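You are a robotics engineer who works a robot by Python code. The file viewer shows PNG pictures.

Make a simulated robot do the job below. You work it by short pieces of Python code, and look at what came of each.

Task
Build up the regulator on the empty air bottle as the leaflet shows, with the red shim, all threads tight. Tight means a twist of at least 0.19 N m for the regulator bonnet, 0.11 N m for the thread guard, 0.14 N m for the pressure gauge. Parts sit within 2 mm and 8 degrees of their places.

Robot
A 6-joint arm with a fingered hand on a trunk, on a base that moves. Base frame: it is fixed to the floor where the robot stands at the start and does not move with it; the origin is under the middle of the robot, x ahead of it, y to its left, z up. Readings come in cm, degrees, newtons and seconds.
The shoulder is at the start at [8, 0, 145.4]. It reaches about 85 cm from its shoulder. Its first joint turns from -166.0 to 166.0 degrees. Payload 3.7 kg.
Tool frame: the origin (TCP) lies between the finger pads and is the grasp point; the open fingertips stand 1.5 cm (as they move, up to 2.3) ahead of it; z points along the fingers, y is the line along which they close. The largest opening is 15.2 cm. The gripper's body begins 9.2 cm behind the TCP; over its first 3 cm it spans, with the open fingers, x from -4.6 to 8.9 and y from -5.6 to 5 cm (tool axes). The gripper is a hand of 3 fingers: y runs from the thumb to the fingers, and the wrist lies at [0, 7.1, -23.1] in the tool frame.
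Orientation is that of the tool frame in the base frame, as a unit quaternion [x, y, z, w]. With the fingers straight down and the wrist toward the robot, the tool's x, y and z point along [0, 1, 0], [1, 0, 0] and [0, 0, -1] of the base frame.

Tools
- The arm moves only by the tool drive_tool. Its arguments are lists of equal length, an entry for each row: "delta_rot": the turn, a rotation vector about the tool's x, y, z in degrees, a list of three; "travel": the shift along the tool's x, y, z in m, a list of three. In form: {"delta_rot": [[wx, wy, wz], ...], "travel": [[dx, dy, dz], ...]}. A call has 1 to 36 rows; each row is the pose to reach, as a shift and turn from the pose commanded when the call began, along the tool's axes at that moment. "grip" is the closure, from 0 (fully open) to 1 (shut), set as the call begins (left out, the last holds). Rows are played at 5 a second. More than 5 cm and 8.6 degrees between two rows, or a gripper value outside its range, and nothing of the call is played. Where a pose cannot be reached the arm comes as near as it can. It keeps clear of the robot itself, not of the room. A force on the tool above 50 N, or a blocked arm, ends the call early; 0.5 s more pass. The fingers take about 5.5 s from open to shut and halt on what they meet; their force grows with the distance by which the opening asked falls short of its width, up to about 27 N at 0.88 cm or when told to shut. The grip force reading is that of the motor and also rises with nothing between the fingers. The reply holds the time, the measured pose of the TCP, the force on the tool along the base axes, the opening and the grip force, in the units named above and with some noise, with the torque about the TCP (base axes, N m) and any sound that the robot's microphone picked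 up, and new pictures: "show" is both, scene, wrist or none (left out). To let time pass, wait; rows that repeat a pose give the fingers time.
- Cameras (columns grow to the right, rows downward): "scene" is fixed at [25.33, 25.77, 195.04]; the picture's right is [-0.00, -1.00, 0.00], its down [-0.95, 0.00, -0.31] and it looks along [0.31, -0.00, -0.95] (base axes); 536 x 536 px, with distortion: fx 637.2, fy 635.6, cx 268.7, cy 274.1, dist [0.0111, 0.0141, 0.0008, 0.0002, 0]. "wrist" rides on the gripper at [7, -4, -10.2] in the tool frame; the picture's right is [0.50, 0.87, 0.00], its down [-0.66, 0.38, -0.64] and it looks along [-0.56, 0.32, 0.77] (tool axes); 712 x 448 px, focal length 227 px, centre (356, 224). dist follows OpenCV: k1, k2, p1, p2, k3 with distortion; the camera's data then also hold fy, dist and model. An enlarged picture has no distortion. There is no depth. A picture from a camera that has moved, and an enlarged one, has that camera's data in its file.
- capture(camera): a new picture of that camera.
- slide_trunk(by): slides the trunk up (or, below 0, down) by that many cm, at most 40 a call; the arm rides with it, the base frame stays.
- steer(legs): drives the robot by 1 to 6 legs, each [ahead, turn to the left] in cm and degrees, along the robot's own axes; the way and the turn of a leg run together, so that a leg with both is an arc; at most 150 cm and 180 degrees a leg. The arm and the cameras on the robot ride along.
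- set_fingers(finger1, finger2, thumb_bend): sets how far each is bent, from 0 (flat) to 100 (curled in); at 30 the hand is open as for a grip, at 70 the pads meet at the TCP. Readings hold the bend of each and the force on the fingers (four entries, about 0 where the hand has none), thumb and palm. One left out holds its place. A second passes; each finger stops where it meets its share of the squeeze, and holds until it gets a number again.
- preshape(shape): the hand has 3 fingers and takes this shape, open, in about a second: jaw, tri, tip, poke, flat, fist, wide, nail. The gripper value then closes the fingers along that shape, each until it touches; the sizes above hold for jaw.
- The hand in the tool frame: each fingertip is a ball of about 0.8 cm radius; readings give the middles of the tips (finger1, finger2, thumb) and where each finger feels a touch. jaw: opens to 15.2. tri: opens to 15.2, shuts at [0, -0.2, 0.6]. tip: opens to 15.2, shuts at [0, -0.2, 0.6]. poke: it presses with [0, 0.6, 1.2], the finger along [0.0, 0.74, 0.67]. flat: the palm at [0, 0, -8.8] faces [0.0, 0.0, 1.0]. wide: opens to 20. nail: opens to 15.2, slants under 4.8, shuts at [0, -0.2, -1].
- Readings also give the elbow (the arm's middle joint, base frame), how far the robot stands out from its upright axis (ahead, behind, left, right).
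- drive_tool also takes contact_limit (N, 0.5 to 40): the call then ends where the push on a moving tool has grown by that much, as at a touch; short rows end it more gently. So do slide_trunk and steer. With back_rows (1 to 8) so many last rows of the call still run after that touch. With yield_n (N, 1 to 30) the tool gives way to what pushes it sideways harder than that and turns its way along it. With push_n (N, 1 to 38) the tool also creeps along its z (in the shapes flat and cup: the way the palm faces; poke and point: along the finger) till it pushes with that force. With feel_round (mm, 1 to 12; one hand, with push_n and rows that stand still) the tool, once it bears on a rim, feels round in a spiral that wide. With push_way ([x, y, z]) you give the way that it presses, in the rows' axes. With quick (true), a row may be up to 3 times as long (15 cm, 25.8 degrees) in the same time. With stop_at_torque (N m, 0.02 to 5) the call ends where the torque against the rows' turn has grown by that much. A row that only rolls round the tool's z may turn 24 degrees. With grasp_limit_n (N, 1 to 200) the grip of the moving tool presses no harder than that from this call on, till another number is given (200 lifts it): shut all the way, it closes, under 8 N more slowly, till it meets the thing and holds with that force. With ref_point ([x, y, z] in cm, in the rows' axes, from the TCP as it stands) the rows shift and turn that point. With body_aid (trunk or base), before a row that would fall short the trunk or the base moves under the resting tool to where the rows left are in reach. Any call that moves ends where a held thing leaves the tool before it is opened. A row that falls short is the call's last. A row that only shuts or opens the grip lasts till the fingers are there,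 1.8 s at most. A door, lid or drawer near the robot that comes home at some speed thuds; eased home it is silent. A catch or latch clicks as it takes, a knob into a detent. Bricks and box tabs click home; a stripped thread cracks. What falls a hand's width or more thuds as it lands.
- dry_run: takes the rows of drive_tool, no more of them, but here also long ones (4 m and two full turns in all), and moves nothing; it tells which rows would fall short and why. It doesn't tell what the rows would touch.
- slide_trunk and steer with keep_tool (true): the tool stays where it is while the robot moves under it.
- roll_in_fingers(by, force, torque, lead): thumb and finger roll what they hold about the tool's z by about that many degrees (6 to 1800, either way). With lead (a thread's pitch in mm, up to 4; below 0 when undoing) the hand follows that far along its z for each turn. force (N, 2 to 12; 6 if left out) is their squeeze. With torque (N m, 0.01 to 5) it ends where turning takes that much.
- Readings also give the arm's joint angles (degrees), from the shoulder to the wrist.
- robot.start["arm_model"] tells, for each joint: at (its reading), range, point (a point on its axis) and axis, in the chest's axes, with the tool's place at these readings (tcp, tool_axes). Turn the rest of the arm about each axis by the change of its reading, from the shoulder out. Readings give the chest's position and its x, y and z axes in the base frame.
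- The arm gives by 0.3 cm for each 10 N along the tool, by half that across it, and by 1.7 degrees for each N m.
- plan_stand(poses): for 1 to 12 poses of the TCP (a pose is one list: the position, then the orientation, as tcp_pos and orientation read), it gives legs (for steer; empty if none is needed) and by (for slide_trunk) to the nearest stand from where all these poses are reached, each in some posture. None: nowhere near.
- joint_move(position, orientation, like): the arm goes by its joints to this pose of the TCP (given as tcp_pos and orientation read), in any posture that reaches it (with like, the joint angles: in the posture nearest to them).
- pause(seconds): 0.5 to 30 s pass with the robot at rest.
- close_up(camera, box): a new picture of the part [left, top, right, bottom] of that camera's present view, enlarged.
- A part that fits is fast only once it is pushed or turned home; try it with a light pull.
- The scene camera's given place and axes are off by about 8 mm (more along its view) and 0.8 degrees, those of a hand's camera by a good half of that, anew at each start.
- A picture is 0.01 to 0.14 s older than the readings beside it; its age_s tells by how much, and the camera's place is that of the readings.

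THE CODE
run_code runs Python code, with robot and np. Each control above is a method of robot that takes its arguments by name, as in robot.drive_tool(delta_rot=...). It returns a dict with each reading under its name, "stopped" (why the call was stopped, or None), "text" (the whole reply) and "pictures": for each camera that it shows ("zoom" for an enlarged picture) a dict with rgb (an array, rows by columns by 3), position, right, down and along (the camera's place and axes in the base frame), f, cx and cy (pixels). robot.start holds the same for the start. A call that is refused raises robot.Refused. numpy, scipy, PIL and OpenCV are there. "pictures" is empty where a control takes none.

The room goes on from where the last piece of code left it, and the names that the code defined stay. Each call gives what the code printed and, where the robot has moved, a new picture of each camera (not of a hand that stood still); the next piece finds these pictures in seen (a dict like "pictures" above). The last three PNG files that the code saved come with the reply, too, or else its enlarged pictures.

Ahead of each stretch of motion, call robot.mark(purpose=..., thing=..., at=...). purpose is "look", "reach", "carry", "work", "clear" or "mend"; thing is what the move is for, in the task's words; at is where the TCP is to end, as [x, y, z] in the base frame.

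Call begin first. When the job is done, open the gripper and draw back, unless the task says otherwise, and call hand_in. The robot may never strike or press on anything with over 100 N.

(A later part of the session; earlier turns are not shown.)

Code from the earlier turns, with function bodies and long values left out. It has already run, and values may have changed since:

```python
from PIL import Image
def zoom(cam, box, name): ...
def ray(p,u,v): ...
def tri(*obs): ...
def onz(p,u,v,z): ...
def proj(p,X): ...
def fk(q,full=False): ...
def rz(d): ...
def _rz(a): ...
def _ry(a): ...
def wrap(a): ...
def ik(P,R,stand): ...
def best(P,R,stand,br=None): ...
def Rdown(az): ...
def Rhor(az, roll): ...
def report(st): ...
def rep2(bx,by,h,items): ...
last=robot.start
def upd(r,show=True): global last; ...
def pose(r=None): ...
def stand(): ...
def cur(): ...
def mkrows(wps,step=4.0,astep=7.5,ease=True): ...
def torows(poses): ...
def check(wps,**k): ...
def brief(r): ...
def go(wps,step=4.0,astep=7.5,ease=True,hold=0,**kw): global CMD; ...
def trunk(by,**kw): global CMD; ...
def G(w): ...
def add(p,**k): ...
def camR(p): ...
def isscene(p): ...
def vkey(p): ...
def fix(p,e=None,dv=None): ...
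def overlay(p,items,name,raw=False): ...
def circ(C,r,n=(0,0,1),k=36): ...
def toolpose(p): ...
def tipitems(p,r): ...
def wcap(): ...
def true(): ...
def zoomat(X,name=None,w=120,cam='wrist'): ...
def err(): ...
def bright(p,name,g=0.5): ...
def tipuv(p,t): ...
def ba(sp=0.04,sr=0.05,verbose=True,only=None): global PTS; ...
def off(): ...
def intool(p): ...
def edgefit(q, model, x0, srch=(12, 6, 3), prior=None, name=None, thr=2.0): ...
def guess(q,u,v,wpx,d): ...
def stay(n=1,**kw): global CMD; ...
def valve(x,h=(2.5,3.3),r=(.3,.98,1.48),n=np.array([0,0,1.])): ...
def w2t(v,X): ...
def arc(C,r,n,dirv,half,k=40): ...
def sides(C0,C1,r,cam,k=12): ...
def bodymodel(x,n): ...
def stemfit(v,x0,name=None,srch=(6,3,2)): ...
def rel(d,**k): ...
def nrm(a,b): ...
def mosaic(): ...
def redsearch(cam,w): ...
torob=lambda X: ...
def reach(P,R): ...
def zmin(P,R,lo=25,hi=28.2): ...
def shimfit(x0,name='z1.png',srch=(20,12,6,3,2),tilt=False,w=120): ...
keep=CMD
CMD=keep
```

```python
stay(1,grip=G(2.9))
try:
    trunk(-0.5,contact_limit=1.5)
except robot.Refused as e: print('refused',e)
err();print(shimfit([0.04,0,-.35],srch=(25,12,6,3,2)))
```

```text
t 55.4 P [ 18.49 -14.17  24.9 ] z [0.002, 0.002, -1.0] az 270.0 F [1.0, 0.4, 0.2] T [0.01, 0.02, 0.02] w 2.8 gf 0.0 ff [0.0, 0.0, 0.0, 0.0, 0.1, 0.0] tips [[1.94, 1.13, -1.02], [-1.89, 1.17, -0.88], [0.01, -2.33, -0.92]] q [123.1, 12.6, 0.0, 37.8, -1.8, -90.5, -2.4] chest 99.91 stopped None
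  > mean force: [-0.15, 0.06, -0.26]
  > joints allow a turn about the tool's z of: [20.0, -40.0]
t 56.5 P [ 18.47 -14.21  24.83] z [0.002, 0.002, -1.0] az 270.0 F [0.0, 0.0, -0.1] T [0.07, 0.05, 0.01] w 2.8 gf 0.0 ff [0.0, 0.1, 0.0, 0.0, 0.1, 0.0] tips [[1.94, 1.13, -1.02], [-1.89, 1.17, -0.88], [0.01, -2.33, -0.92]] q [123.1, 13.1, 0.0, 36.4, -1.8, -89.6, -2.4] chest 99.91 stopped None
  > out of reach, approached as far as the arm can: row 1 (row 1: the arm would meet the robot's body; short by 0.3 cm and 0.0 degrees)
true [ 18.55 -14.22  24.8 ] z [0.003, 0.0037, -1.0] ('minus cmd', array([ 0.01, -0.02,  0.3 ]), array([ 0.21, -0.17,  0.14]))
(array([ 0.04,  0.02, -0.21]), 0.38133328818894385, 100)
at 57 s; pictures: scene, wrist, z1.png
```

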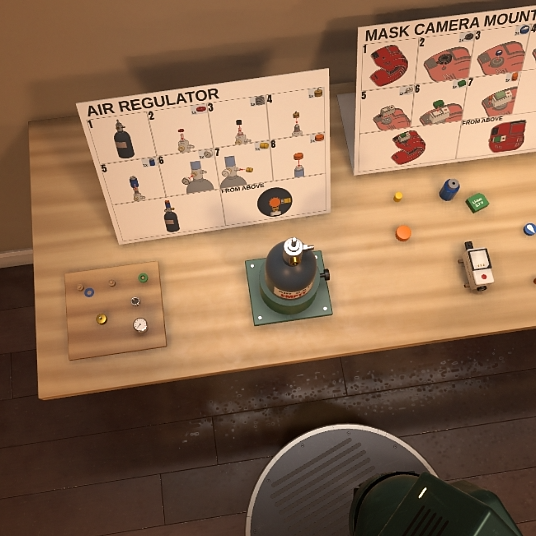

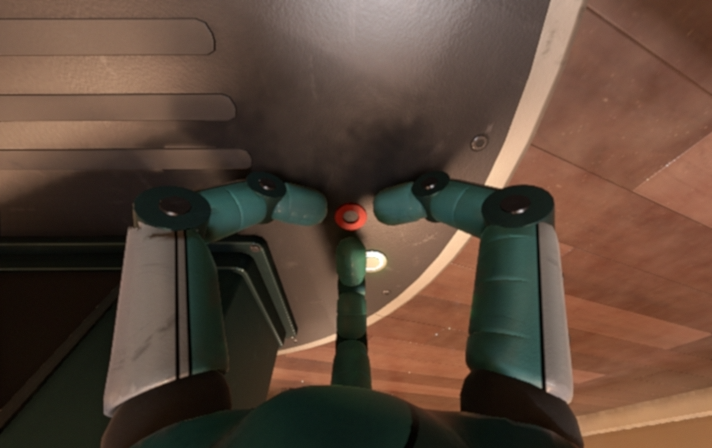

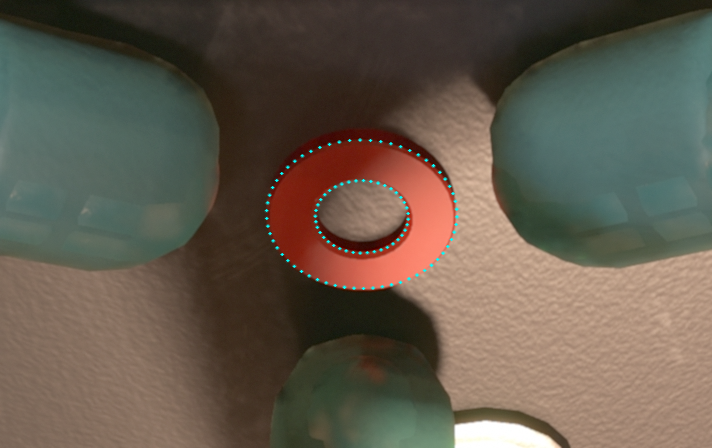

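```python
def hub(p,u,v,ang,h=1.1):
    q=intool(p);o,d=ray(q,u,v);e=np.array([np.cos(np.radians(ang)),np.sin(np.radians(ang)),0]);n=np.array([-e[1],e[0],0]);n*=np.sign(n@o)
    X=o+d*(h-n@o)/(n@d);return np.array([X@e,X[2]])
W=wcap()
for nm,pts_,tip in (('nail2.8',[(431,180.5),(262,180.5),(513,205),(174,207)],(2.25,-.95)),('tip2.9',[(418,179),(289,190.5),(473,210),(216,210.5)],(2.28,.58)),('tip grasp',[(401,186),(306,197),(455,214),(237,214)],(1.5,.56)),('tip shut',[(386,192),(323,203),(437,219),(259,221)],(.85,.65)),('open',[(523,140),(169,141),(546,203),(146,205)],(8.44,.6))):
    for h in (.95,1.15):
        a=hub(W,*pts_[0],30,h);b=hub(W,*pts_[1],-90,h);c=hub(W,*pts_[2],30,h+.1);d=hub(W,*pts_[3],-90,h+.1)
        print(nm,h,'distal',a,b,'mid',c,d,'len',np.linalg.norm(a-tip).round(2),np.linalg.norm(b-tip).round(2),'ang',np.degrees(np.arctan2(a[0]-tip[0],tip[1]-a[1])).round(),np.degrees(np.arctan2(b[0]-tip[0],tip[1]-b[1])).round())
for d in (-.3,-.2,-.1,0,.05,.1,.2): print(d,robot.dry_run(delta_rot=[[0,0,0]],travel=[[0,0,d/100]])['text'].replace('\n',' | ')[:110],robot.dry_run(delta_rot=[[0,0,0]],travel=[[0,0,d/100]])['text'].split('frame):')[-1])
bright(zoom('wrist',[200,130,500,320],'z1.png'),'z1.png',.5);
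```

```text
nail2.8 0.95 distal [ 4.62 -1.61] [ 4.76 -1.63] mid [ 6.32 -4.72] [ 6.41 -4.74] len 2.46 2.6 ang 75.0 75.0
nail2.8 1.15 distal [ 4.61 -1.9 ] [ 4.73 -1.91] mid [ 6.25 -4.9 ] [ 6.32 -4.92] len 2.54 2.66 ang 68.0 69.0
tip2.9 0.95 distal [ 4.16 -1.06] [ 3.61 -1.51] mid [ 5.34 -4.29] [ 5.45 -4.29] len 2.5 2.47 ang 49.0 32.0
tip2.9 1.15 distal [ 4.16 -1.37] [ 3.61 -1.79] mid [ 5.3 -4.5] [ 5.4  -4.48] len 2.71 2.72 ang 44.0 29.0
tip grasp 0.95 distal [ 3.35 -0.98] [ 2.82 -1.44] mid [ 4.8  -4.16] [ 4.87 -4.11] len 2.4 2.4 ang 50.0 33.0
tip grasp 1.15 distal [ 3.38 -1.29] [ 2.85 -1.73] mid [ 4.78 -4.36] [ 4.84 -4.31] len 2.64 2.65 ang 45.0 31.0
tip shut 0.95 distal [ 2.59 -0.89] [ 1.98 -1.33] mid [ 4.21 -4.05] [ 4.16 -4.05] len 2.32 2.28 ang 48.0 30.0
tip shut 1.15 distal [ 2.64 -1.21] [ 2.04 -1.62] mid [ 4.21 -4.27] [ 4.15 -4.25] len 2.58 2.56 ang 44.0 28.0
open 0.95 distal [ 8.13 -1.73] [ 8.19 -1.68] mid [ 6.98 -5.08] [ 6.95 -5.01] len 2.35 2.29 ang -8.0 -6.0
open 1.15 distal [ 7.99 -2.02] [ 8.05 -1.96] mid [ 6.88 -5.26] [ 6.84 -5.18] len 2.65 2.59 ang -10.0 -9.0
-0.3 every row is in reach | fingertips at the last pose, as now bent (base frame): [[20.6, -15.2, 26.1], [16.7, -1  [[20.6, -15.2, 26.1], [16.7, -15.2, 26.0], [18.6, -11.8, 26.1]]
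-0.2 every row is in reach | fingertips at the last pose, as now bent (base frame): [[20.6, -15.2, 26.0], [16.7, -1  [[20.6, -15.2, 26.0], [16.7, -15.2, 25.9], [18.6, -11.8, 26.0]]
-0.1 every row is in reach | fingertips at the last pose, as now bent (base frame): [[20.6, -15.2, 25.9], [16.7, -1  [[20.6, -15.2, 25.9], [16.7, -15.2, 25.8], [18.6, -11.8, 25.9]]
0 every row is in reach | fingertips at the last pose, as now bent (base frame): [[20.6, -15.2, 25.8], [16.7, -1  [[20.6, -15.2, 25.8], [16.7, -15.2, 25.7], [18.6, -11.8, 25.8]]
0.05 every row is in reach | fingertips at the last pose, as now bent (base frame): [[20.6, -15.2, 25.8], [16.7, -1  [[20.6, -15.2, 25.8], [16.7, -15.2, 25.7], [18.6, -11.8, 25.8]]
0.1 every row is in reach | fingertips at the last pose, as now bent (base frame): [[20.6, -15.2, 25.7], [16.7, -1  [[20.6, -15.2, 25.7], [16.7, -15.2, 25.6], [18.6, -11.8, 25.7]]
0.2 every row is in reach | fingertips at the last pose, as now bent (base frame): [[20.6, -15.2, 25.6], [16.7, -1  [[20.6, -15.2, 25.6], [16.7, -15.2, 25.5], [18.6, -11.8, 25.6]]
at 57 s; pictures: scene, wrist, z1.png
```

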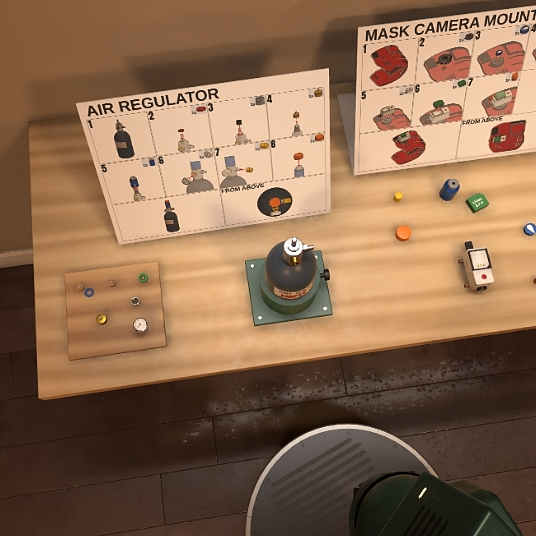

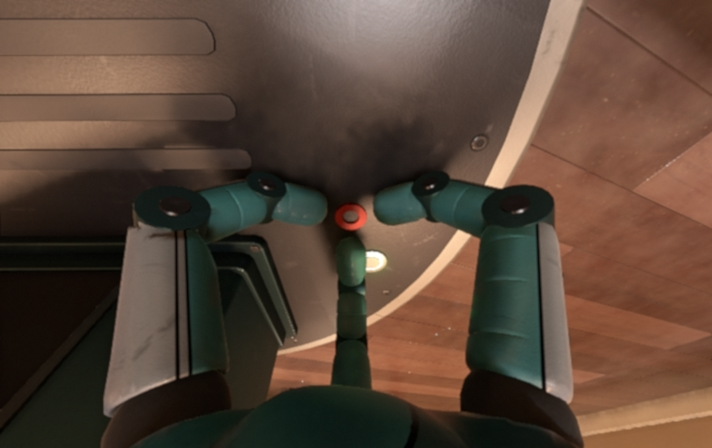

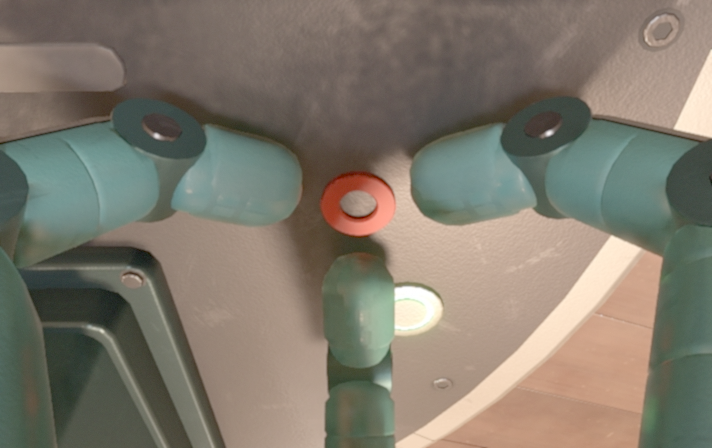

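```python
CMD=(np.array([*keep[0][:2],24.85]),keep[1])
rel([0,0,.2],step=0.2,ease=False,contact_limit=1.5);err();print(shimfit([0.04,0,-.35],srch=(20,12,6,3,2)))
print(robot.dry_run(delta_rot=[[0,0,0]],travel=[[0,0,0]])['text'])
```

```text
t 57.2 P [ 18.47 -14.24  24.85] z [0.002, 0.002, -1.0] az 270.0 F [0.3, -0.6, -0.2] T [0.03, 0.01, 0.0] w 2.8 gf 0.0 ff [0.0, 0.0, 0.0, 0.0, 0.0, 0.0] tips [[1.94, 1.13, -1.02], [-1.89, 1.17, -0.88], [0.01, -2.33, -0.92]] q [123.1, 13.1, 0.0, 36.4, -1.8, -89.6, -2.4] chest 99.91 stopped None
  > joints allow a turn about the tool's z of: [20.0, -40.0]
true [ 18.55 -14.23  24.81] z [0.003, 0.0036, -1.0] ('minus cmd', array([ 0.01, -0.03,  0.16]), array([ 0.21, -0.17,  0.14]))
(array([ 0.02,  0.02, -0.18]), 0.41572688644653233, 100)
every row is in reach
fingertips at the last pose, as now bent (base frame): [[20.6, -15.2, 25.7], [16.7, -15.2, 25.6], [18.6, -11.8, 25.7]]
at 57 s; pictures: scene, wrist, z1.png
```

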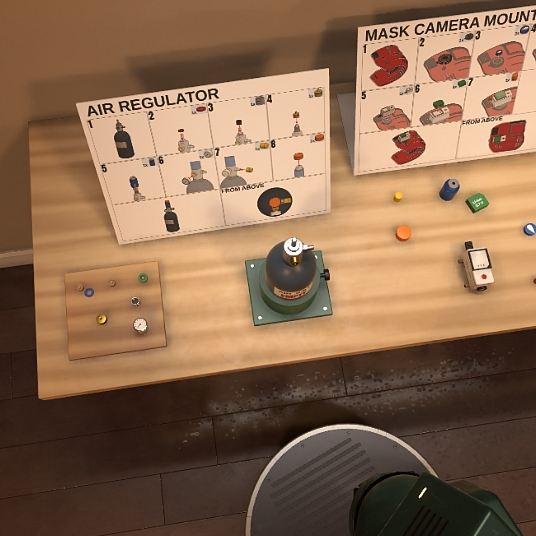

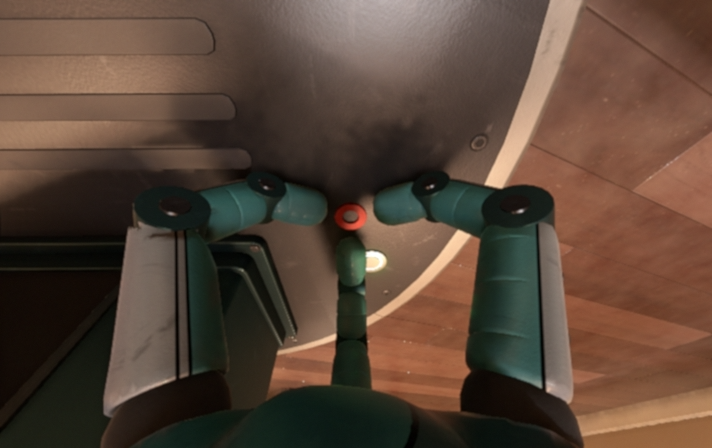

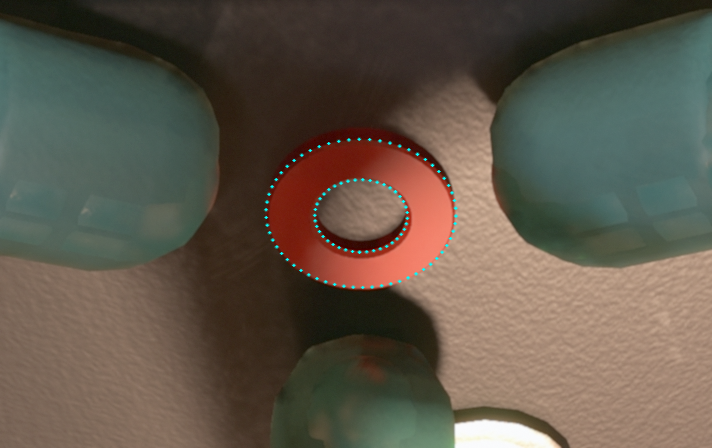

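```python
stay(2,grip=1,grasp_limit_n=3);err()
P,R=true();v=zoomat(P+R@[0,0,-.3],None,120);bright(v,'z1.png',.55);
```

```text
t 59.0 P [ 18.56 -14.3   24.92] z [0.002, 0.002, -1.0] az 270.0 F [0.3, 1.1, 5.0] T [-0.05, 0.0, 0.01] w 0.0 gf 2.8 ff [7.6, 0.0, 0.0, 0.0, 0.0, 0.0] tips [[0.74, 0.43, -0.91], [-0.64, 0.45, -0.91], [0.01, -0.74, -0.8]] q [123.1, 12.9, 0.0, 37.1, -1.7, -90.1, -2.4] chest 99.91 stopped None
  > mean force: [0.09, 0.23, 1.65]
  > touch: [[0.3, 0.39, -0.23], -, -]
  > joints allow a turn about the tool's z of: [30.0, -90.0]
true [ 18.44 -14.21  24.99] z [0.004, 0.0014, -1.0] ('minus cmd', array([-0.1 , -0.01,  0.34]), array([ 0.08, -0.23,  0.15]))
at 59 s; pictures: scene, wrist, z1.png
```

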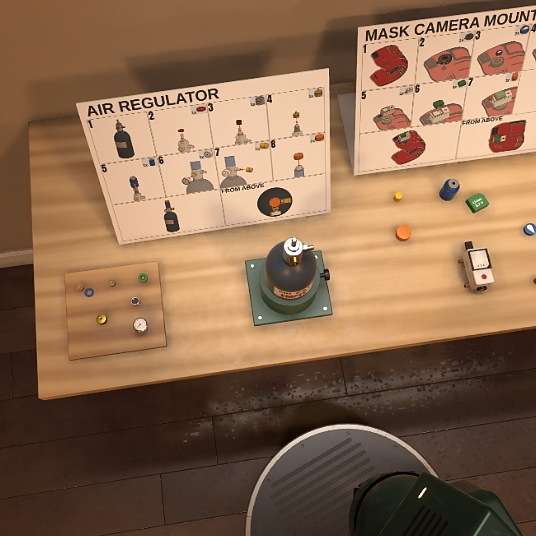

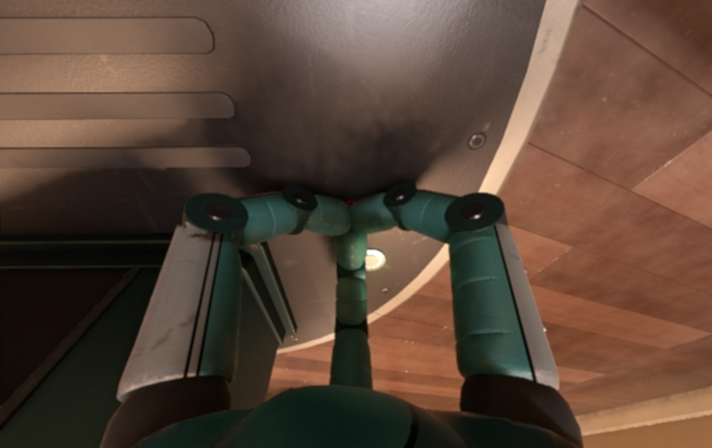

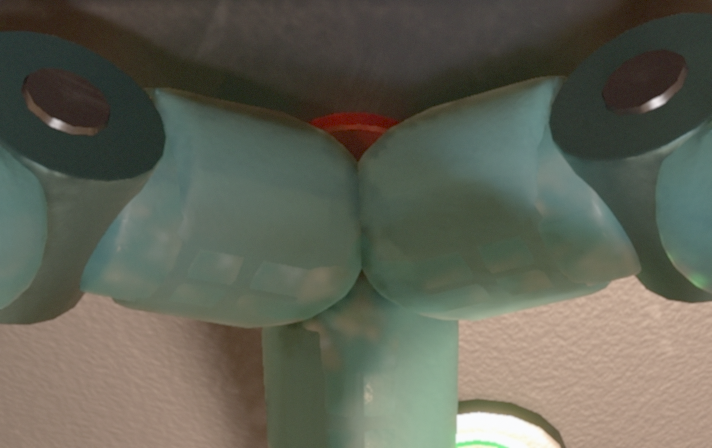

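```python
print(last['text'])
def dr(poses): return robot.dry_run(**torows(poses))['text'].split('fingertips')[0].strip()[:170]
P0,R0c=CMD;print(P0)
out=np.array([18.5-13,-14.2-3.4,0]);print(np.linalg.norm(out));out/=np.linalg.norm(out)
for dz in (0,.1,.15,.2,.25,.3,.4,.5,.6):
    print(dz,dr([(P0+out*s+[0,0,dz],R0c) for s in (0,.5,1,2,4,7)]))
```

```text
t: 59.0
tcp_pos: [18.56, -14.3, 24.92]
orientation: [1.0, 0.0, 0.001, -0.001]
force: [0.3, 1.1, 5.0]
mean force: [0.09, 0.23, 1.65]
ft_torque: [-0.05, 0.0, 0.01]
width: 0.0
grip_force: 2.8
shape: nail
bend: [74.0, 75.0, 88.0]
finger forces: [7.6, 0.0, 0.0, 0.0, 0.0, 0.0]
fingertips: [[0.74, 0.43, -0.91], [-0.64, 0.45, -0.91], [0.01, -0.74, -0.8]]
touch: [[0.3, 0.39, -0.23], -, -]
joint angles: [123.1, 12.9, 0.0, 37.1, -1.7, -90.1, -2.4]
elbow: [19.64, -3.56, 67.65]
joints allow a turn about the tool's z of: [30.0, -90.0]
trunk travel left (down, up): [-35.8, 48.2]
robot x, y, heading: [13.32, 3.04, 30.3]
stands out: [26.8, 26.8, 30.4, 30.4]
chest position: [13.05, 3.49, 99.91]
chest axes: [[0.8649, 0.5019, 0.0], [-0.5019, 0.8649, -0.0001], [0.0, 0.0001, 1.0]]
[ 18.54 -14.2   24.65]
18.43936007566423
0 would fall short: row 3, 4, 5, 6 (row 3: the arm would meet the robot's body; short by 0.5 cm and 0.0 degrees; no clear posture reaches the last pose from here; it does w
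0.1 would fall short: row 5, 6 (row 5: the arm is stretched; short by 1.1 cm and 0.0 degrees; the last pose is in reach with the trunk moved by -5.0 cm; with body_aid the rob
0.15 would fall short: row 5, 6 (row 5: the arm is stretched; short by 1.0 cm and 0.0 degrees; the last pose is in reach with the trunk moved by -5.0 cm; with body_aid the rob
0.2 would fall short: row 5, 6 (row 5: the arm is stretched; short by 1.0 cm and 0.0 degrees; the last pose is in reach with the trunk moved by -5.0 cm; with body_aid the rob
0.25 would fall short: row 5, 6 (row 5: the arm is stretched; short by 0.9 cm and 0.0 degrees; the last pose is in reach with the trunk moved by -5.0 cm; with body_aid the rob
0.3 would fall short: row 5, 6 (row 5: the arm is stretched; short by 0.8 cm and 0.0 degrees; the last pose is in reach with the trunk moved by -5.0 cm; with body_aid the rob
0.4 would fall short: row 5, 6 (row 5: the arm is stretched; short by 0.6 cm and 0.0 degrees; the last pose is in reach with the trunk moved by -5.0 cm; with body_aid the rob
0.5 would fall short: row 5, 6 (row 5: the arm is stretched; short by 0.5 cm and 0.0 degrees; the last pose is in reach with the trunk moved by -5.0 cm; with body_aid the rob
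0.6 would fall short: row 5, 6 (row 5: the arm is stretched; short by 0.3 cm and 0.0 degrees; the last pose is in reach with the trunk moved by -5.0 cm; with body_aid the rob
at 59 s; pictures: scene, wrist
```

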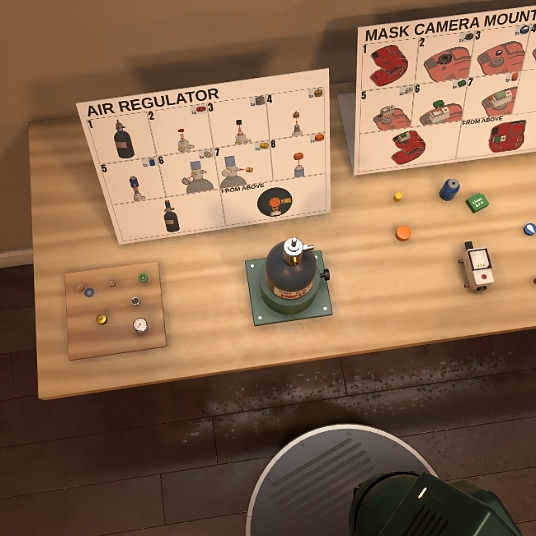

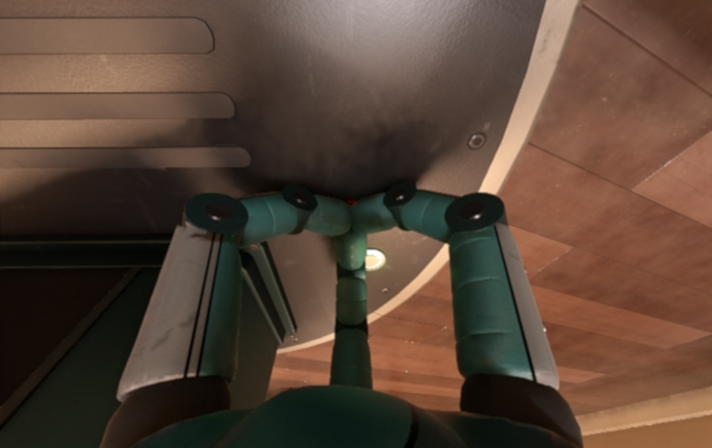

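```python
def limit(lo=-.4,hi=.5,dirv=np.array([1,0,0.])):
    P0,Rc=CMD
    for i in range(8):
        m=(lo+hi)/2
        if dr([(P0+dirv*s+[0,0,m],Rc) for s in (0,1,2,3,4,5,6,7,8)]).startswith('every'): hi=m
        else: lo=m
    return hi
print('shut',limit())
stay(2,grip=G(2.9));err()
print('open',limit())
print(shimfit([0.04,0,-.25],srch=(25,12,6,3,2)))
print(robot.dry_run(delta_rot=[[0,0,0]],travel=[[0,0,0]])['text'])
```

```text
shut 0.08515625
t 60.6 P [ 18.56 -14.3   24.92] z [0.002, 0.002, -1.0] az 270.0 F [-0.7, -0.3, 0.7] T [0.02, 0.03, -0.01] w 2.76 gf 0.1 ff [0.1, 0.0, 0.1, 0.0, 0.1, 0.0] tips [[1.92, 1.15, -1.02], [-2.03, 1.11, -0.97], [-0.01, -2.27, -0.97]] q [123.0, 12.9, 0.0, 37.0, -1.7, -90.1, -2.4] chest 99.91 stopped None
  > mean force: [-0.18, 0.01, 0.57]
  > joints allow a turn about the tool's z of: [20.0, -40.0]
true [ 18.45 -14.22  24.99] z [0.0036, 0.0019, -1.0] ('minus cmd', array([-0.09, -0.02,  0.34]), array([ 0.11, -0.21,  0.15]))
open 0.166015625
(array([ 0.11, -0.09, -0.06]), 0.4033229402941405, 100)
every row is in reach
fingertips at the last pose, as now bent (base frame): [[20.5, -15.2, 25.7], [16.6, -15.2, 25.7], [18.6, -11.8, 25.6]]
at 61 s; pictures: scene, wrist, z1.png
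```

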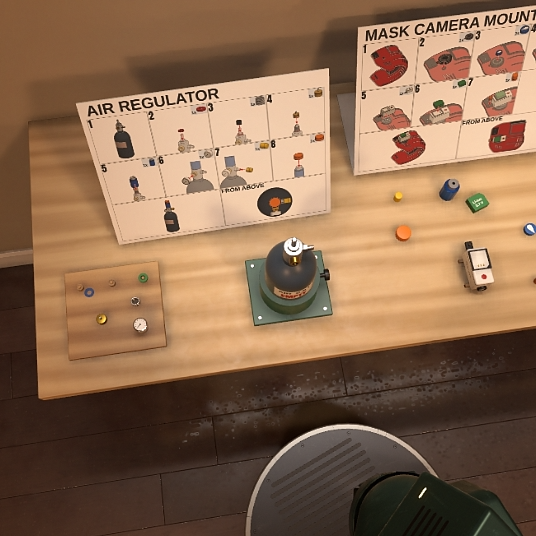

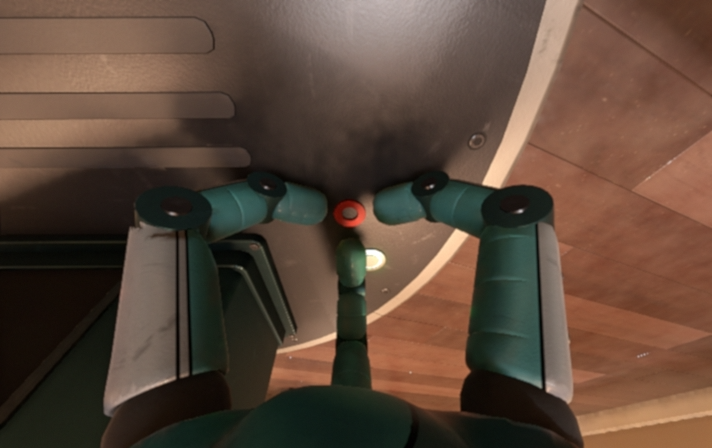

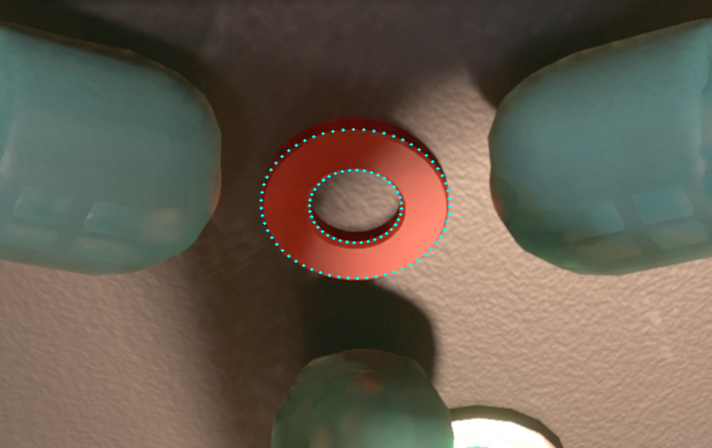

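```python
def fkpose():
    st=stand();p,R=fk(np.array(last['joint angles']));return rz(st[2])@p+[st[0],st[1],st[3]]
print(fkpose())
P0,Rc=CMD
go([(P0+Rc@[.08,-.08,0]+[0,0,.172],Rc)],hold=1);err();print(fkpose())
stay(1,grip=G(1.5),grasp_limit_n=1.5);print('limit',limit())
P,R=true();v=zoomat(P+R@[0,0,-.3],None,100);bright(v,'z1.png',.55);
```

```text
[ 18.62 -14.11  24.86]
t 61.1 P [ 18.8  -14.08  24.87] z [0.002, 0.002, -1.0] az 270.0 F [-0.1, 0.1, -0.6] T [-0.03, -0.03, -0.03] w 2.76 gf 0.0 ff [0.0, 0.1, 0.0, 0.0, 0.0, 0.0] tips [[1.92, 1.15, -1.02], [-2.03, 1.11, -0.97], [-0.01, -2.27, -0.97]] q [122.9, 12.7, 0.0, 37.5, -1.6, -90.3, -2.2] chest 99.91 stopped None
  > joints allow a turn about the tool's z of: [20.0, -40.0]
true [ 18.59 -13.95  25.05] z [0.0034, 0.0034, -1.0] ('minus cmd', array([-0.03,  0.17,  0.23]), array([ 0.19, -0.19,  0.14]))
[ 18.66 -14.15  24.91]
t 62.6 P [ 18.8  -14.08  24.86] z [0.002, 0.002, -1.0] az 270.0 F [0.0, -0.2, 0.1] T [-0.06, -0.01, 0.0] w 1.76 gf 2.2 ff [0.0, 0.0, 0.1, 0.0, 0.0, 0.0] tips [[1.38, 0.86, -0.94], [-1.45, 0.74, -1.07], [0.03, -1.71, -1.09]] q [122.9, 12.7, 0.0, 37.5, -1.6, -90.2, -2.2] chest 99.91 stopped None
  > mean force: [0.19, -0.16, -0.07]
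  > joints allow a turn about the tool's z of: [20.0, -40.0]
limit 0.025390624999999986
at 63 s; pictures: scene, wrist, z1.png
```

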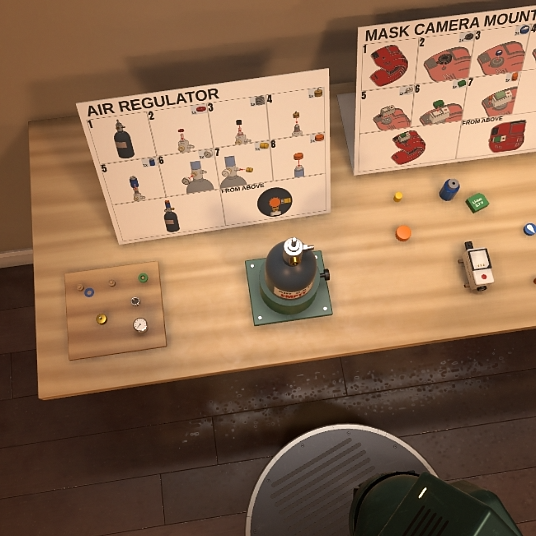

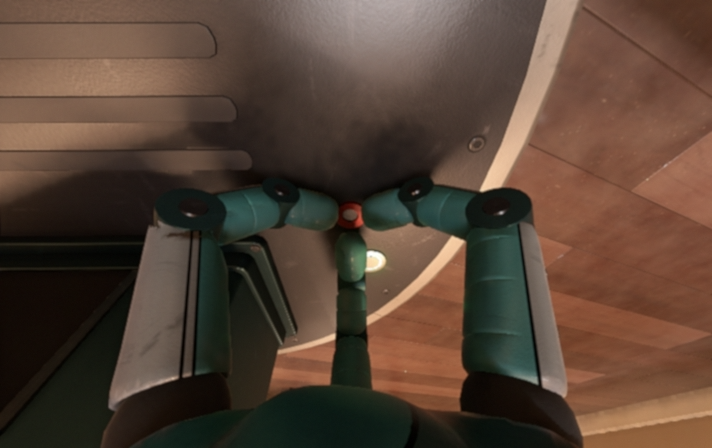

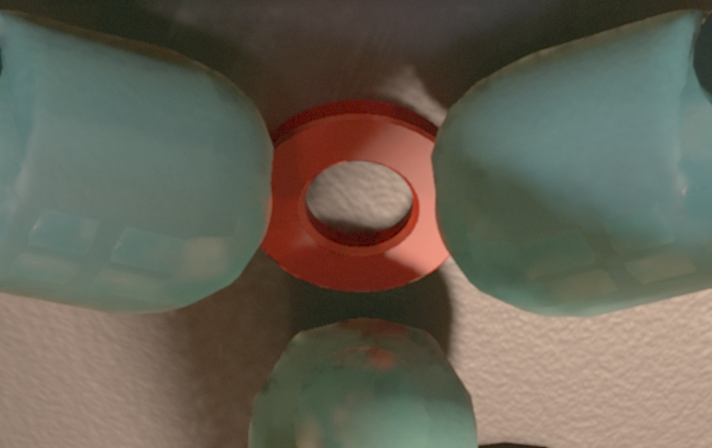

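```python
keep=CMD
trunk(-0.5,contact_limit=1.5);print(fkpose());CMD=keep
stay(1,grip=G(1.0),grasp_limit_n=3);print(fkpose(),last['bend'])
P,R=true();v=zoomat(P+R@[0,0,-.3],None,100);bright(v,'z1.png',.55);
```

```text
t 63.4 P [ 18.65 -14.12  24.77] z [0.002, 0.002, -1.0] az 270.0 F [0.1, -0.6, -0.3] T [0.0, -0.01, 0.03] w 1.53 gf 0.0 ff [0.1, 0.0, 0.0, 0.0, 0.0, 0.0] tips [[1.38, 0.86, -0.94], [-1.35, 0.86, -1.05], [0.0, -1.57, -0.92]] q [122.9, 12.6, 0.0, 37.7, -1.6, -90.4, -2.2] chest 99.77 stopped None
  > out of reach, approached as far as the arm can: row 1 (row 1: the arm would meet the robot's body; short by 0.3 cm and 0.0 degrees)
[ 18.53 -14.22  24.78]
t 64.5 P [ 18.65 -14.11  24.77] z [0.002, 0.002, -1.0] az 270.0 F [-0.3, 0.0, -0.4] T [0.0, 0.0, -0.01] w 1.13 gf 0.0 ff [0.0, 0.0, 0.0, 0.0, 0.0, 0.0] tips [[1.02, 0.52, -1.17], [-0.96, 0.58, -1.11], [-0.04, -1.33, -1.11]] q [122.9, 12.6, 0.0, 37.7, -1.6, -90.3, -2.2] chest 99.79 stopped None
  > mean force: [-0.1, -0.15, 0.33]
  > joints allow a turn about the tool's z of: [20.0, -40.0]
[ 18.53 -14.27  24.79] [74.0, 74.0, 59.0]
at 65 s; pictures: scene, wrist, z1.png
```

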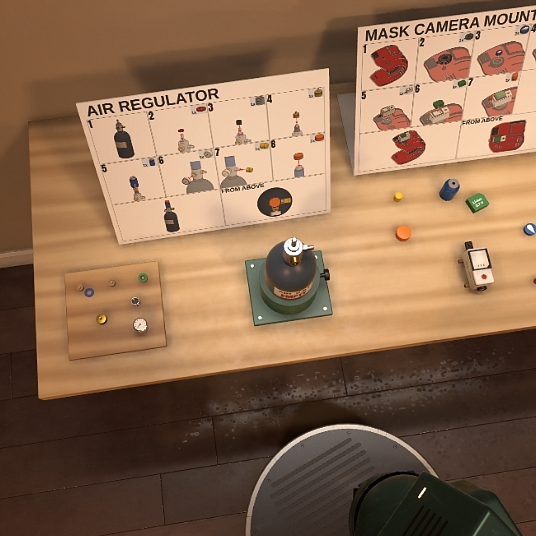

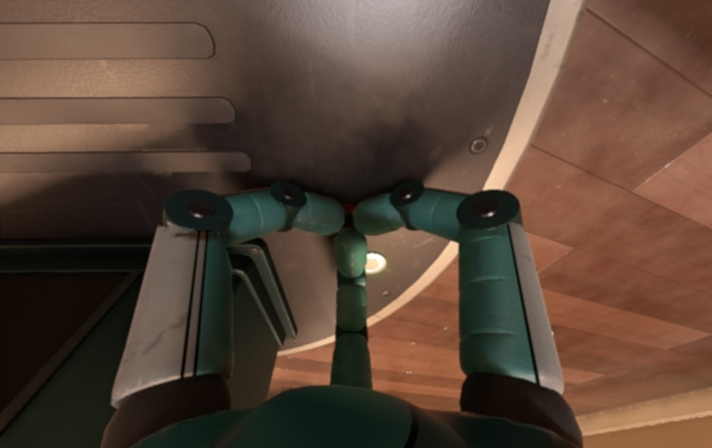

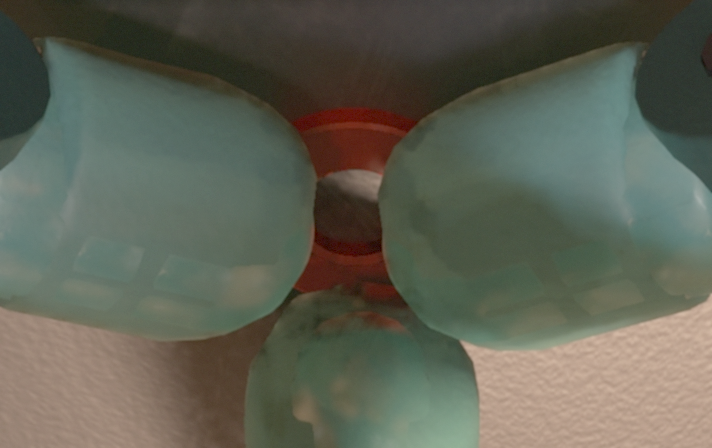

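```python
print('limit',limit(-.8,.5))
trunk(-0.5,contact_limit=4);print(fkpose());CMD=keep
print('limit',limit(-.8,.5))
stay(1,grip=G(1.8));print(fkpose())
print(shimfit([0.04,0,-.35],srch=(20,12,6,3,2),w=100))
```

```text
limit -0.033203125000000014
t 65.8 P [ 18.65 -14.16  24.78] z [0.002, 0.002, -1.0] az 270.0 F [-0.2, 0.0, 1.9] T [0.09, -0.02, 0.01] w 1.05 gf 0.0 ff [0.2, 0.5, 0.1, 0.1, 1.1, 0.1] tips [[1.05, 0.7, -1.0], [-1.11, 0.78, -1.04], [0.02, -1.28, -1.0]] q [122.9, 12.7, 0.0, 37.5, -1.6, -90.3, -2.2] chest 99.79 stopped the force on the tool changed by as much as was asked; the commanded pose is now the measured one
  > touch: [-, [-0.66, 0.42, -0.18], [-0.03, -0.76, -0.16]]
  > out of reach, approached as far as the arm can: row 1 (row 1: the arm would meet the robot's body; short by 0.4 cm and 0.0 degrees)
  > stopped: the force on the tool changed by as much as was asked; the commanded pose is now the measured one
[ 18.53 -14.25  24.79]
limit 0.017578124999999983
t 66.7 P [ 18.65 -14.14  24.74] z [0.002, 0.002, -1.0] az 270.0 F [-0.4, -0.3, -0.7] T [-0.02, 0.0, 0.01] w 1.94 gf 0.1 ff [0.0, 0.0, 0.0, 0.1, 0.0, 0.0] tips [[1.5, 0.91, -1.0], [-1.48, 0.89, -1.02], [-0.01, -1.85, -0.92]] q [122.9, 12.8, 0.0, 37.2, -1.6, -90.1, -2.2] chest 99.79 stopped None
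  > mean force: [0.01, -0.48, 0.29]
  > joints allow a turn about the tool's z of: [20.0, -40.0]
[ 18.53 -14.24  24.74]
(array([ 0.02, -0.11, -0.27]), 0.7033024703067682, 89)
at 67 s; pictures: scene, wrist, z1.png
```

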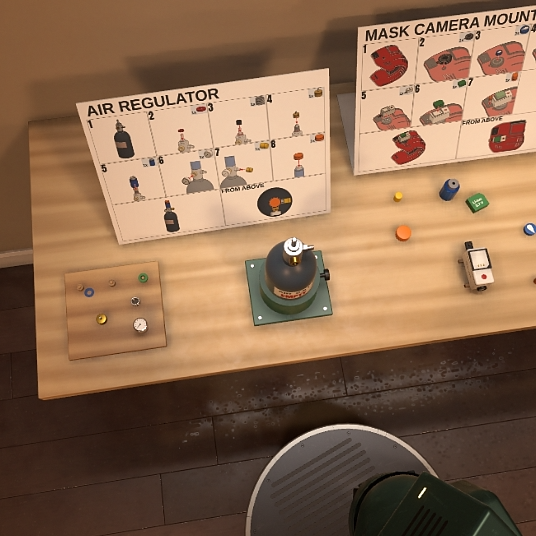

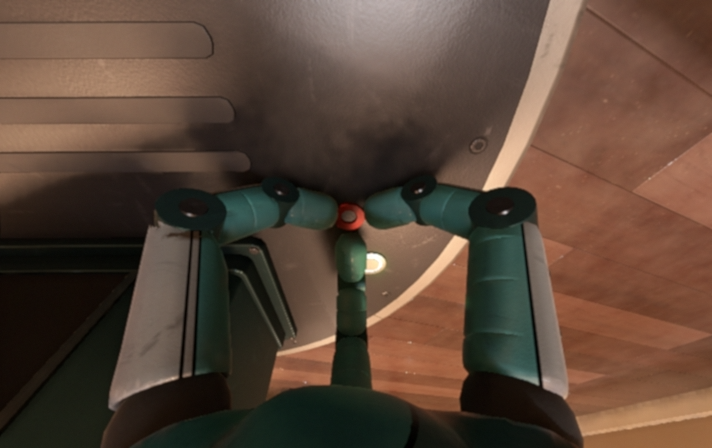

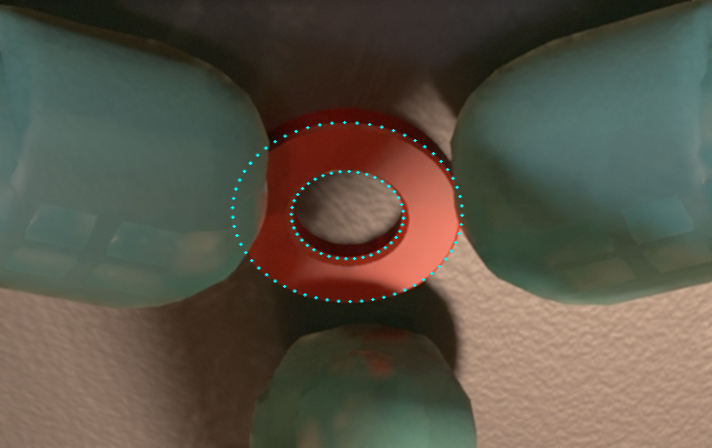

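```python
print(last['bend'])
upd(robot.set_fingers(finger1=76),False);brief(last);print(last['bend'],fkpose())
print(shimfit([0.02,-.1,-.27],srch=(20,12,6,3,2),w=120))
```

```text
[71.0, 71.0, 57.0]
t 68.4 P [ 18.65 -14.14  24.74] z [0.002, 0.002, -1.0] az 270.0 F [-0.8, 0.2, 0.9] T [0.03, 0.01, -0.03] w 1.27 gf 0.1 ff [0.0, 0.1, 0.1, 0.0, 0.0, 0.0] tips [[1.36, 0.73, -0.97], [-1.48, 0.89, -1.02], [0.02, -1.74, -1.04]] q [122.9, 12.8, 0.0, 37.2, -1.6, -90.1, -2.2] chest 99.79 stopped None
  > mean force: [-0.01, 0.27, -0.1]
[72.0, 71.0, 58.0] [ 18.53 -14.24  24.74]
(array([ 0.02, -0.1 , -0.28]), 0.616779760791585, 78)
at 69 s; pictures: scene, wrist, z1.png
```

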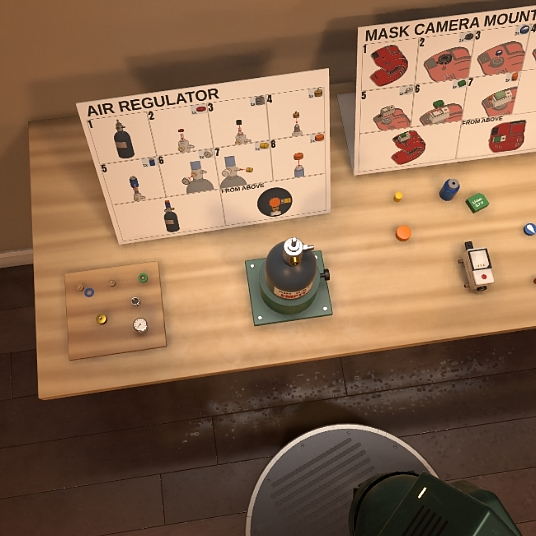

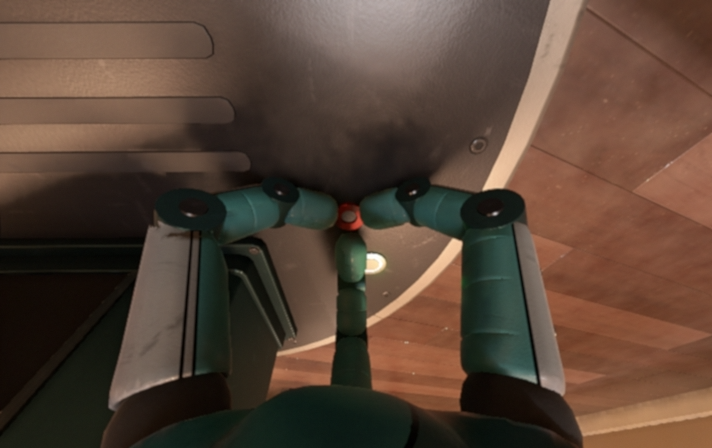

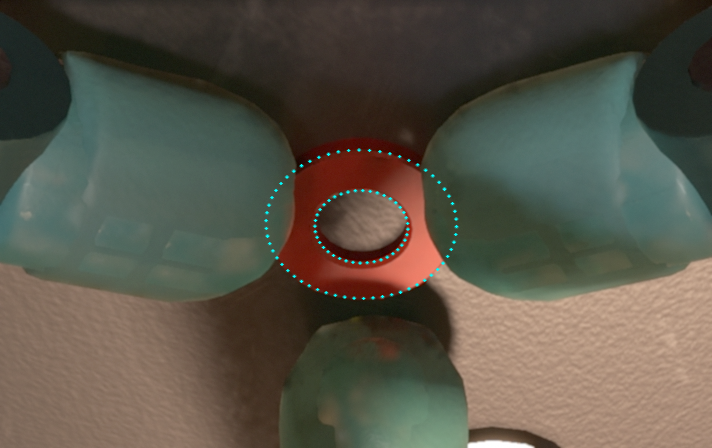

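```python
upd(robot.pause(seconds=0.5),False);brief(last);print(last['bend'])
print('limit',limit(-.8,.8))
def hubs(name=None):
    out=[];ims=[]
    for box in ([385,160,535,254],[165,160,315,254]):
        z=robot.close_up(camera='wrist',box=box)['pictures']['zoom'];out.append(z);ims.append((255*(z['rgb']/255.)**.5).astype(np.uint8))
    if name: Image.fromarray(np.vstack(ims)).save(name)
    return out
h1=hubs('z1.png')
```

```text
t 69.0 P [ 18.65 -14.14  24.74] z [0.002, 0.002, -1.0] az 270.0 F [0.3, -0.4, 0.2] T [0.03, -0.02, -0.03] w 1.14 gf 0.0 ff [0.1, 0.1, 0.0, 0.1, 0.1, 0.0] tips [[1.13, 0.68, -0.84], [-1.48, 0.89, -1.02], [0.02, -1.74, -1.04]] q [122.9, 12.8, 0.0, 37.2, -1.6, -90.1, -2.2] chest 99.79 stopped None
  > mean force: [0.23, 0.17, -0.02]
[72.0, 71.0, 58.0]
limit 0.00625
at 69 s; pictures: scene, wrist, z1.png
```

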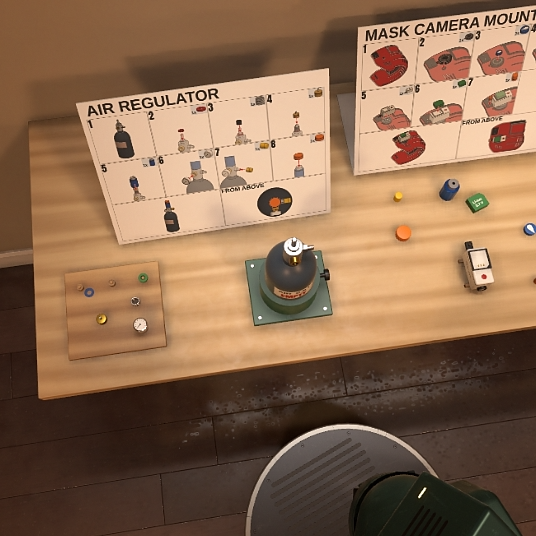

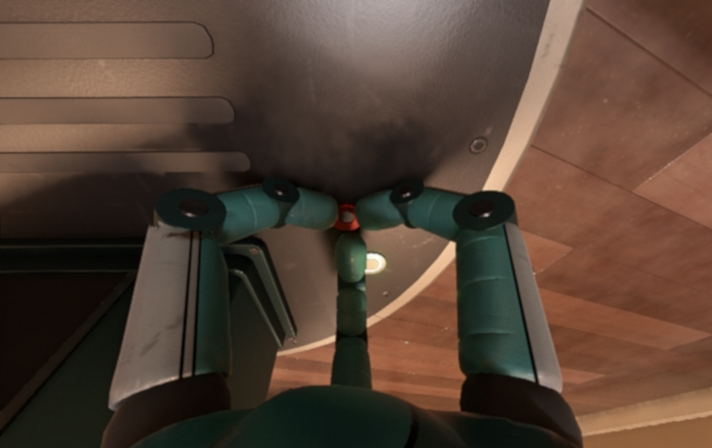

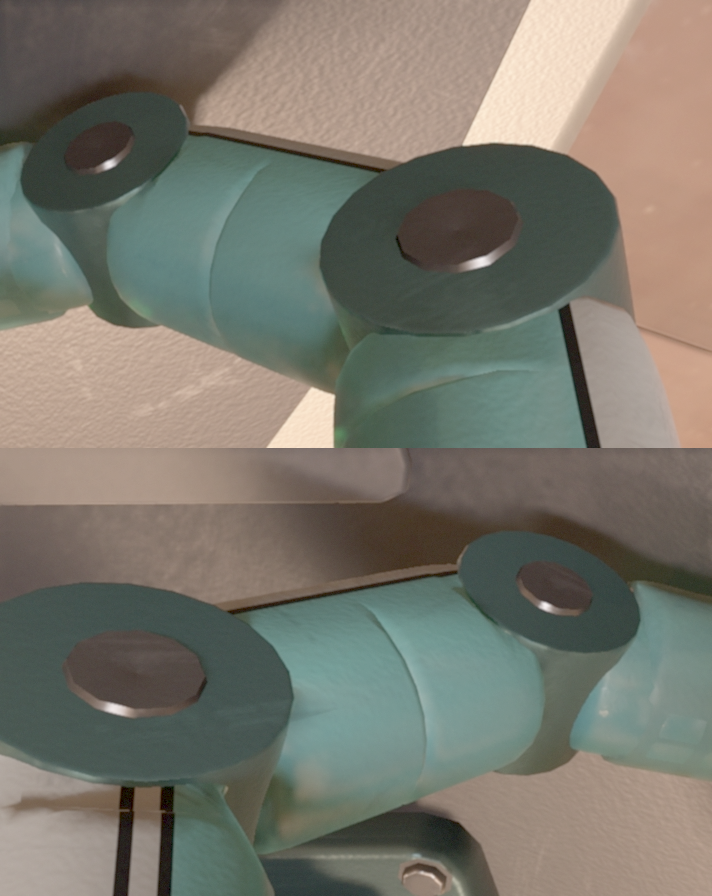

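```python
upd(robot.set_fingers(finger1=70,finger2=70,thumb_bend=70),False);brief(last);print(last['bend'],fkpose())
print(shimfit([-0.1,-.15,-.27],srch=(20,12,6,3,2),w=120));h2=hubs('z2.png')
```

```text
t 70.7 P [ 18.66 -14.14  24.82] z [0.002, 0.002, -1.0] az 270.0 F [0.5, 0.4, 3.2] T [0.02, -0.01, -0.02] w 0.8 gf 3.0 ff [1.8, 1.0, 0.0, 0.0, 2.8, 0.1] tips [[0.92, 0.51, -0.83], [-1.4, 0.72, -0.92], [-0.04, -1.56, -0.77]] q [122.9, 12.7, 0.0, 37.6, -1.6, -90.5, -2.2] chest 99.79 stopped None
  > mean force: [-0.18, 0.39, 1.91]
  > touch: [[0.56, 0.06, -0.11], [-1.17, 0.37, -0.23], [-0.07, -1.04, -0.15]]
[73.0, 71.0, 59.0] [ 18.52 -14.23  24.83]
(array([-0.24, -0.22, -0.18]), 0.6859361086593252, 64)
at 71 s; pictures: scene, wrist, z1.png, z2.png
```

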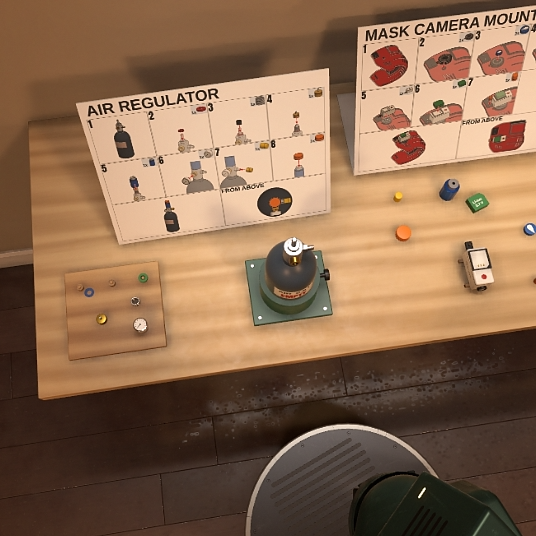

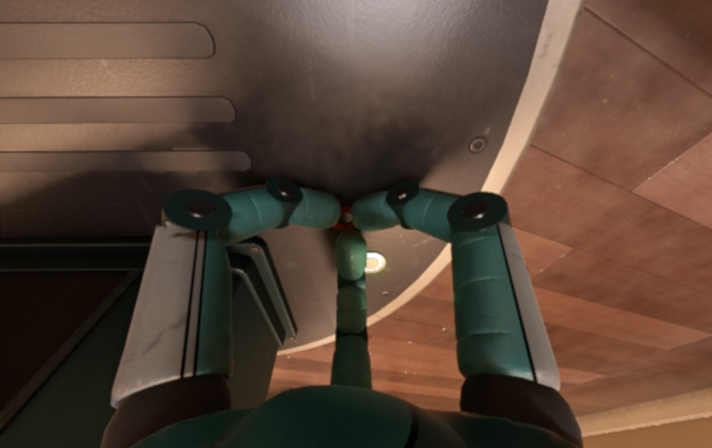

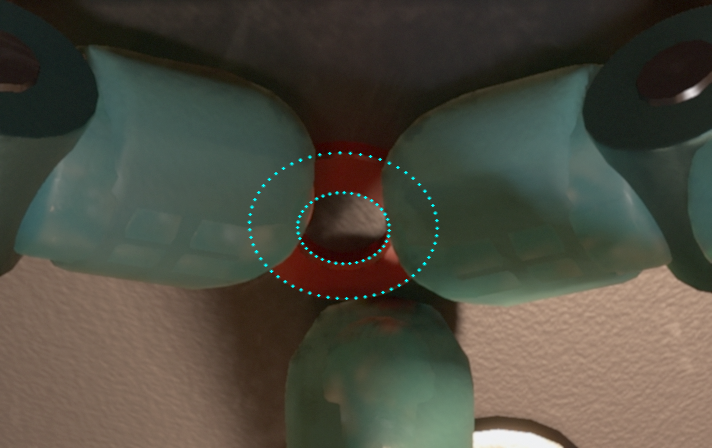

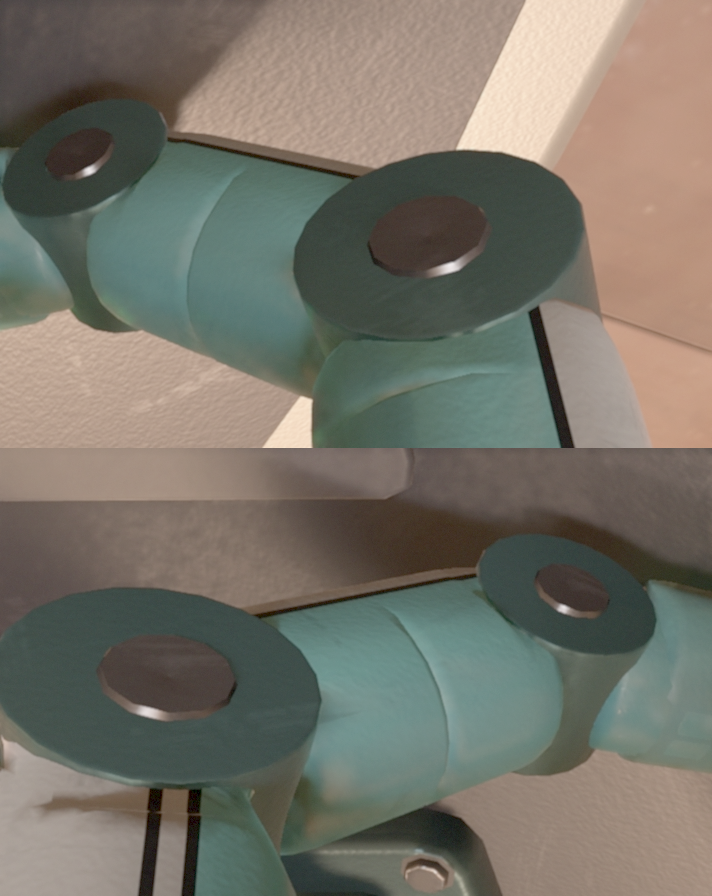

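```python
CMD=(np.array([*keep[0][:2],24.8]),keep[1])
rel([0,0,-.6],step=0.15,ease=False,hold=2);print(last['bend'],fkpose())
P,R=true();v=zoomat(P+R@[0,0,-.1],None,120);bright(v,'z1.png',.5);
```

```text
t 72.0 P [ 18.64 -14.07  25.36] z [0.002, 0.002, -1.0] az 270.0 F [0.1, -0.3, 0.0] T [0.0, -0.04, 0.01] w 0.75 gf 1.2 ff [0.6, 0.8, 0.1, 0.1, 0.7, 0.0] tips [[0.77, 0.47, -0.55], [-1.38, 0.79, -0.83], [0.03, -1.54, -0.69]] q [122.9, 10.9, 0.0, 42.2, -1.6, -93.2, -2.3] chest 99.79 stopped None
  > mean force: [-0.17, 0.05, 0.37]
  > touch: [[0.5, 0.03, 0.16], [-1.11, 0.3, 0.04], [-0.12, -1.1, -0.04]]
  > joints allow a turn about the tool's z of: [20.0, -40.0]
[73.0, 71.0, 59.0] [ 18.54 -14.19  25.39]
at 72 s; pictures: scene, wrist, z1.png
```

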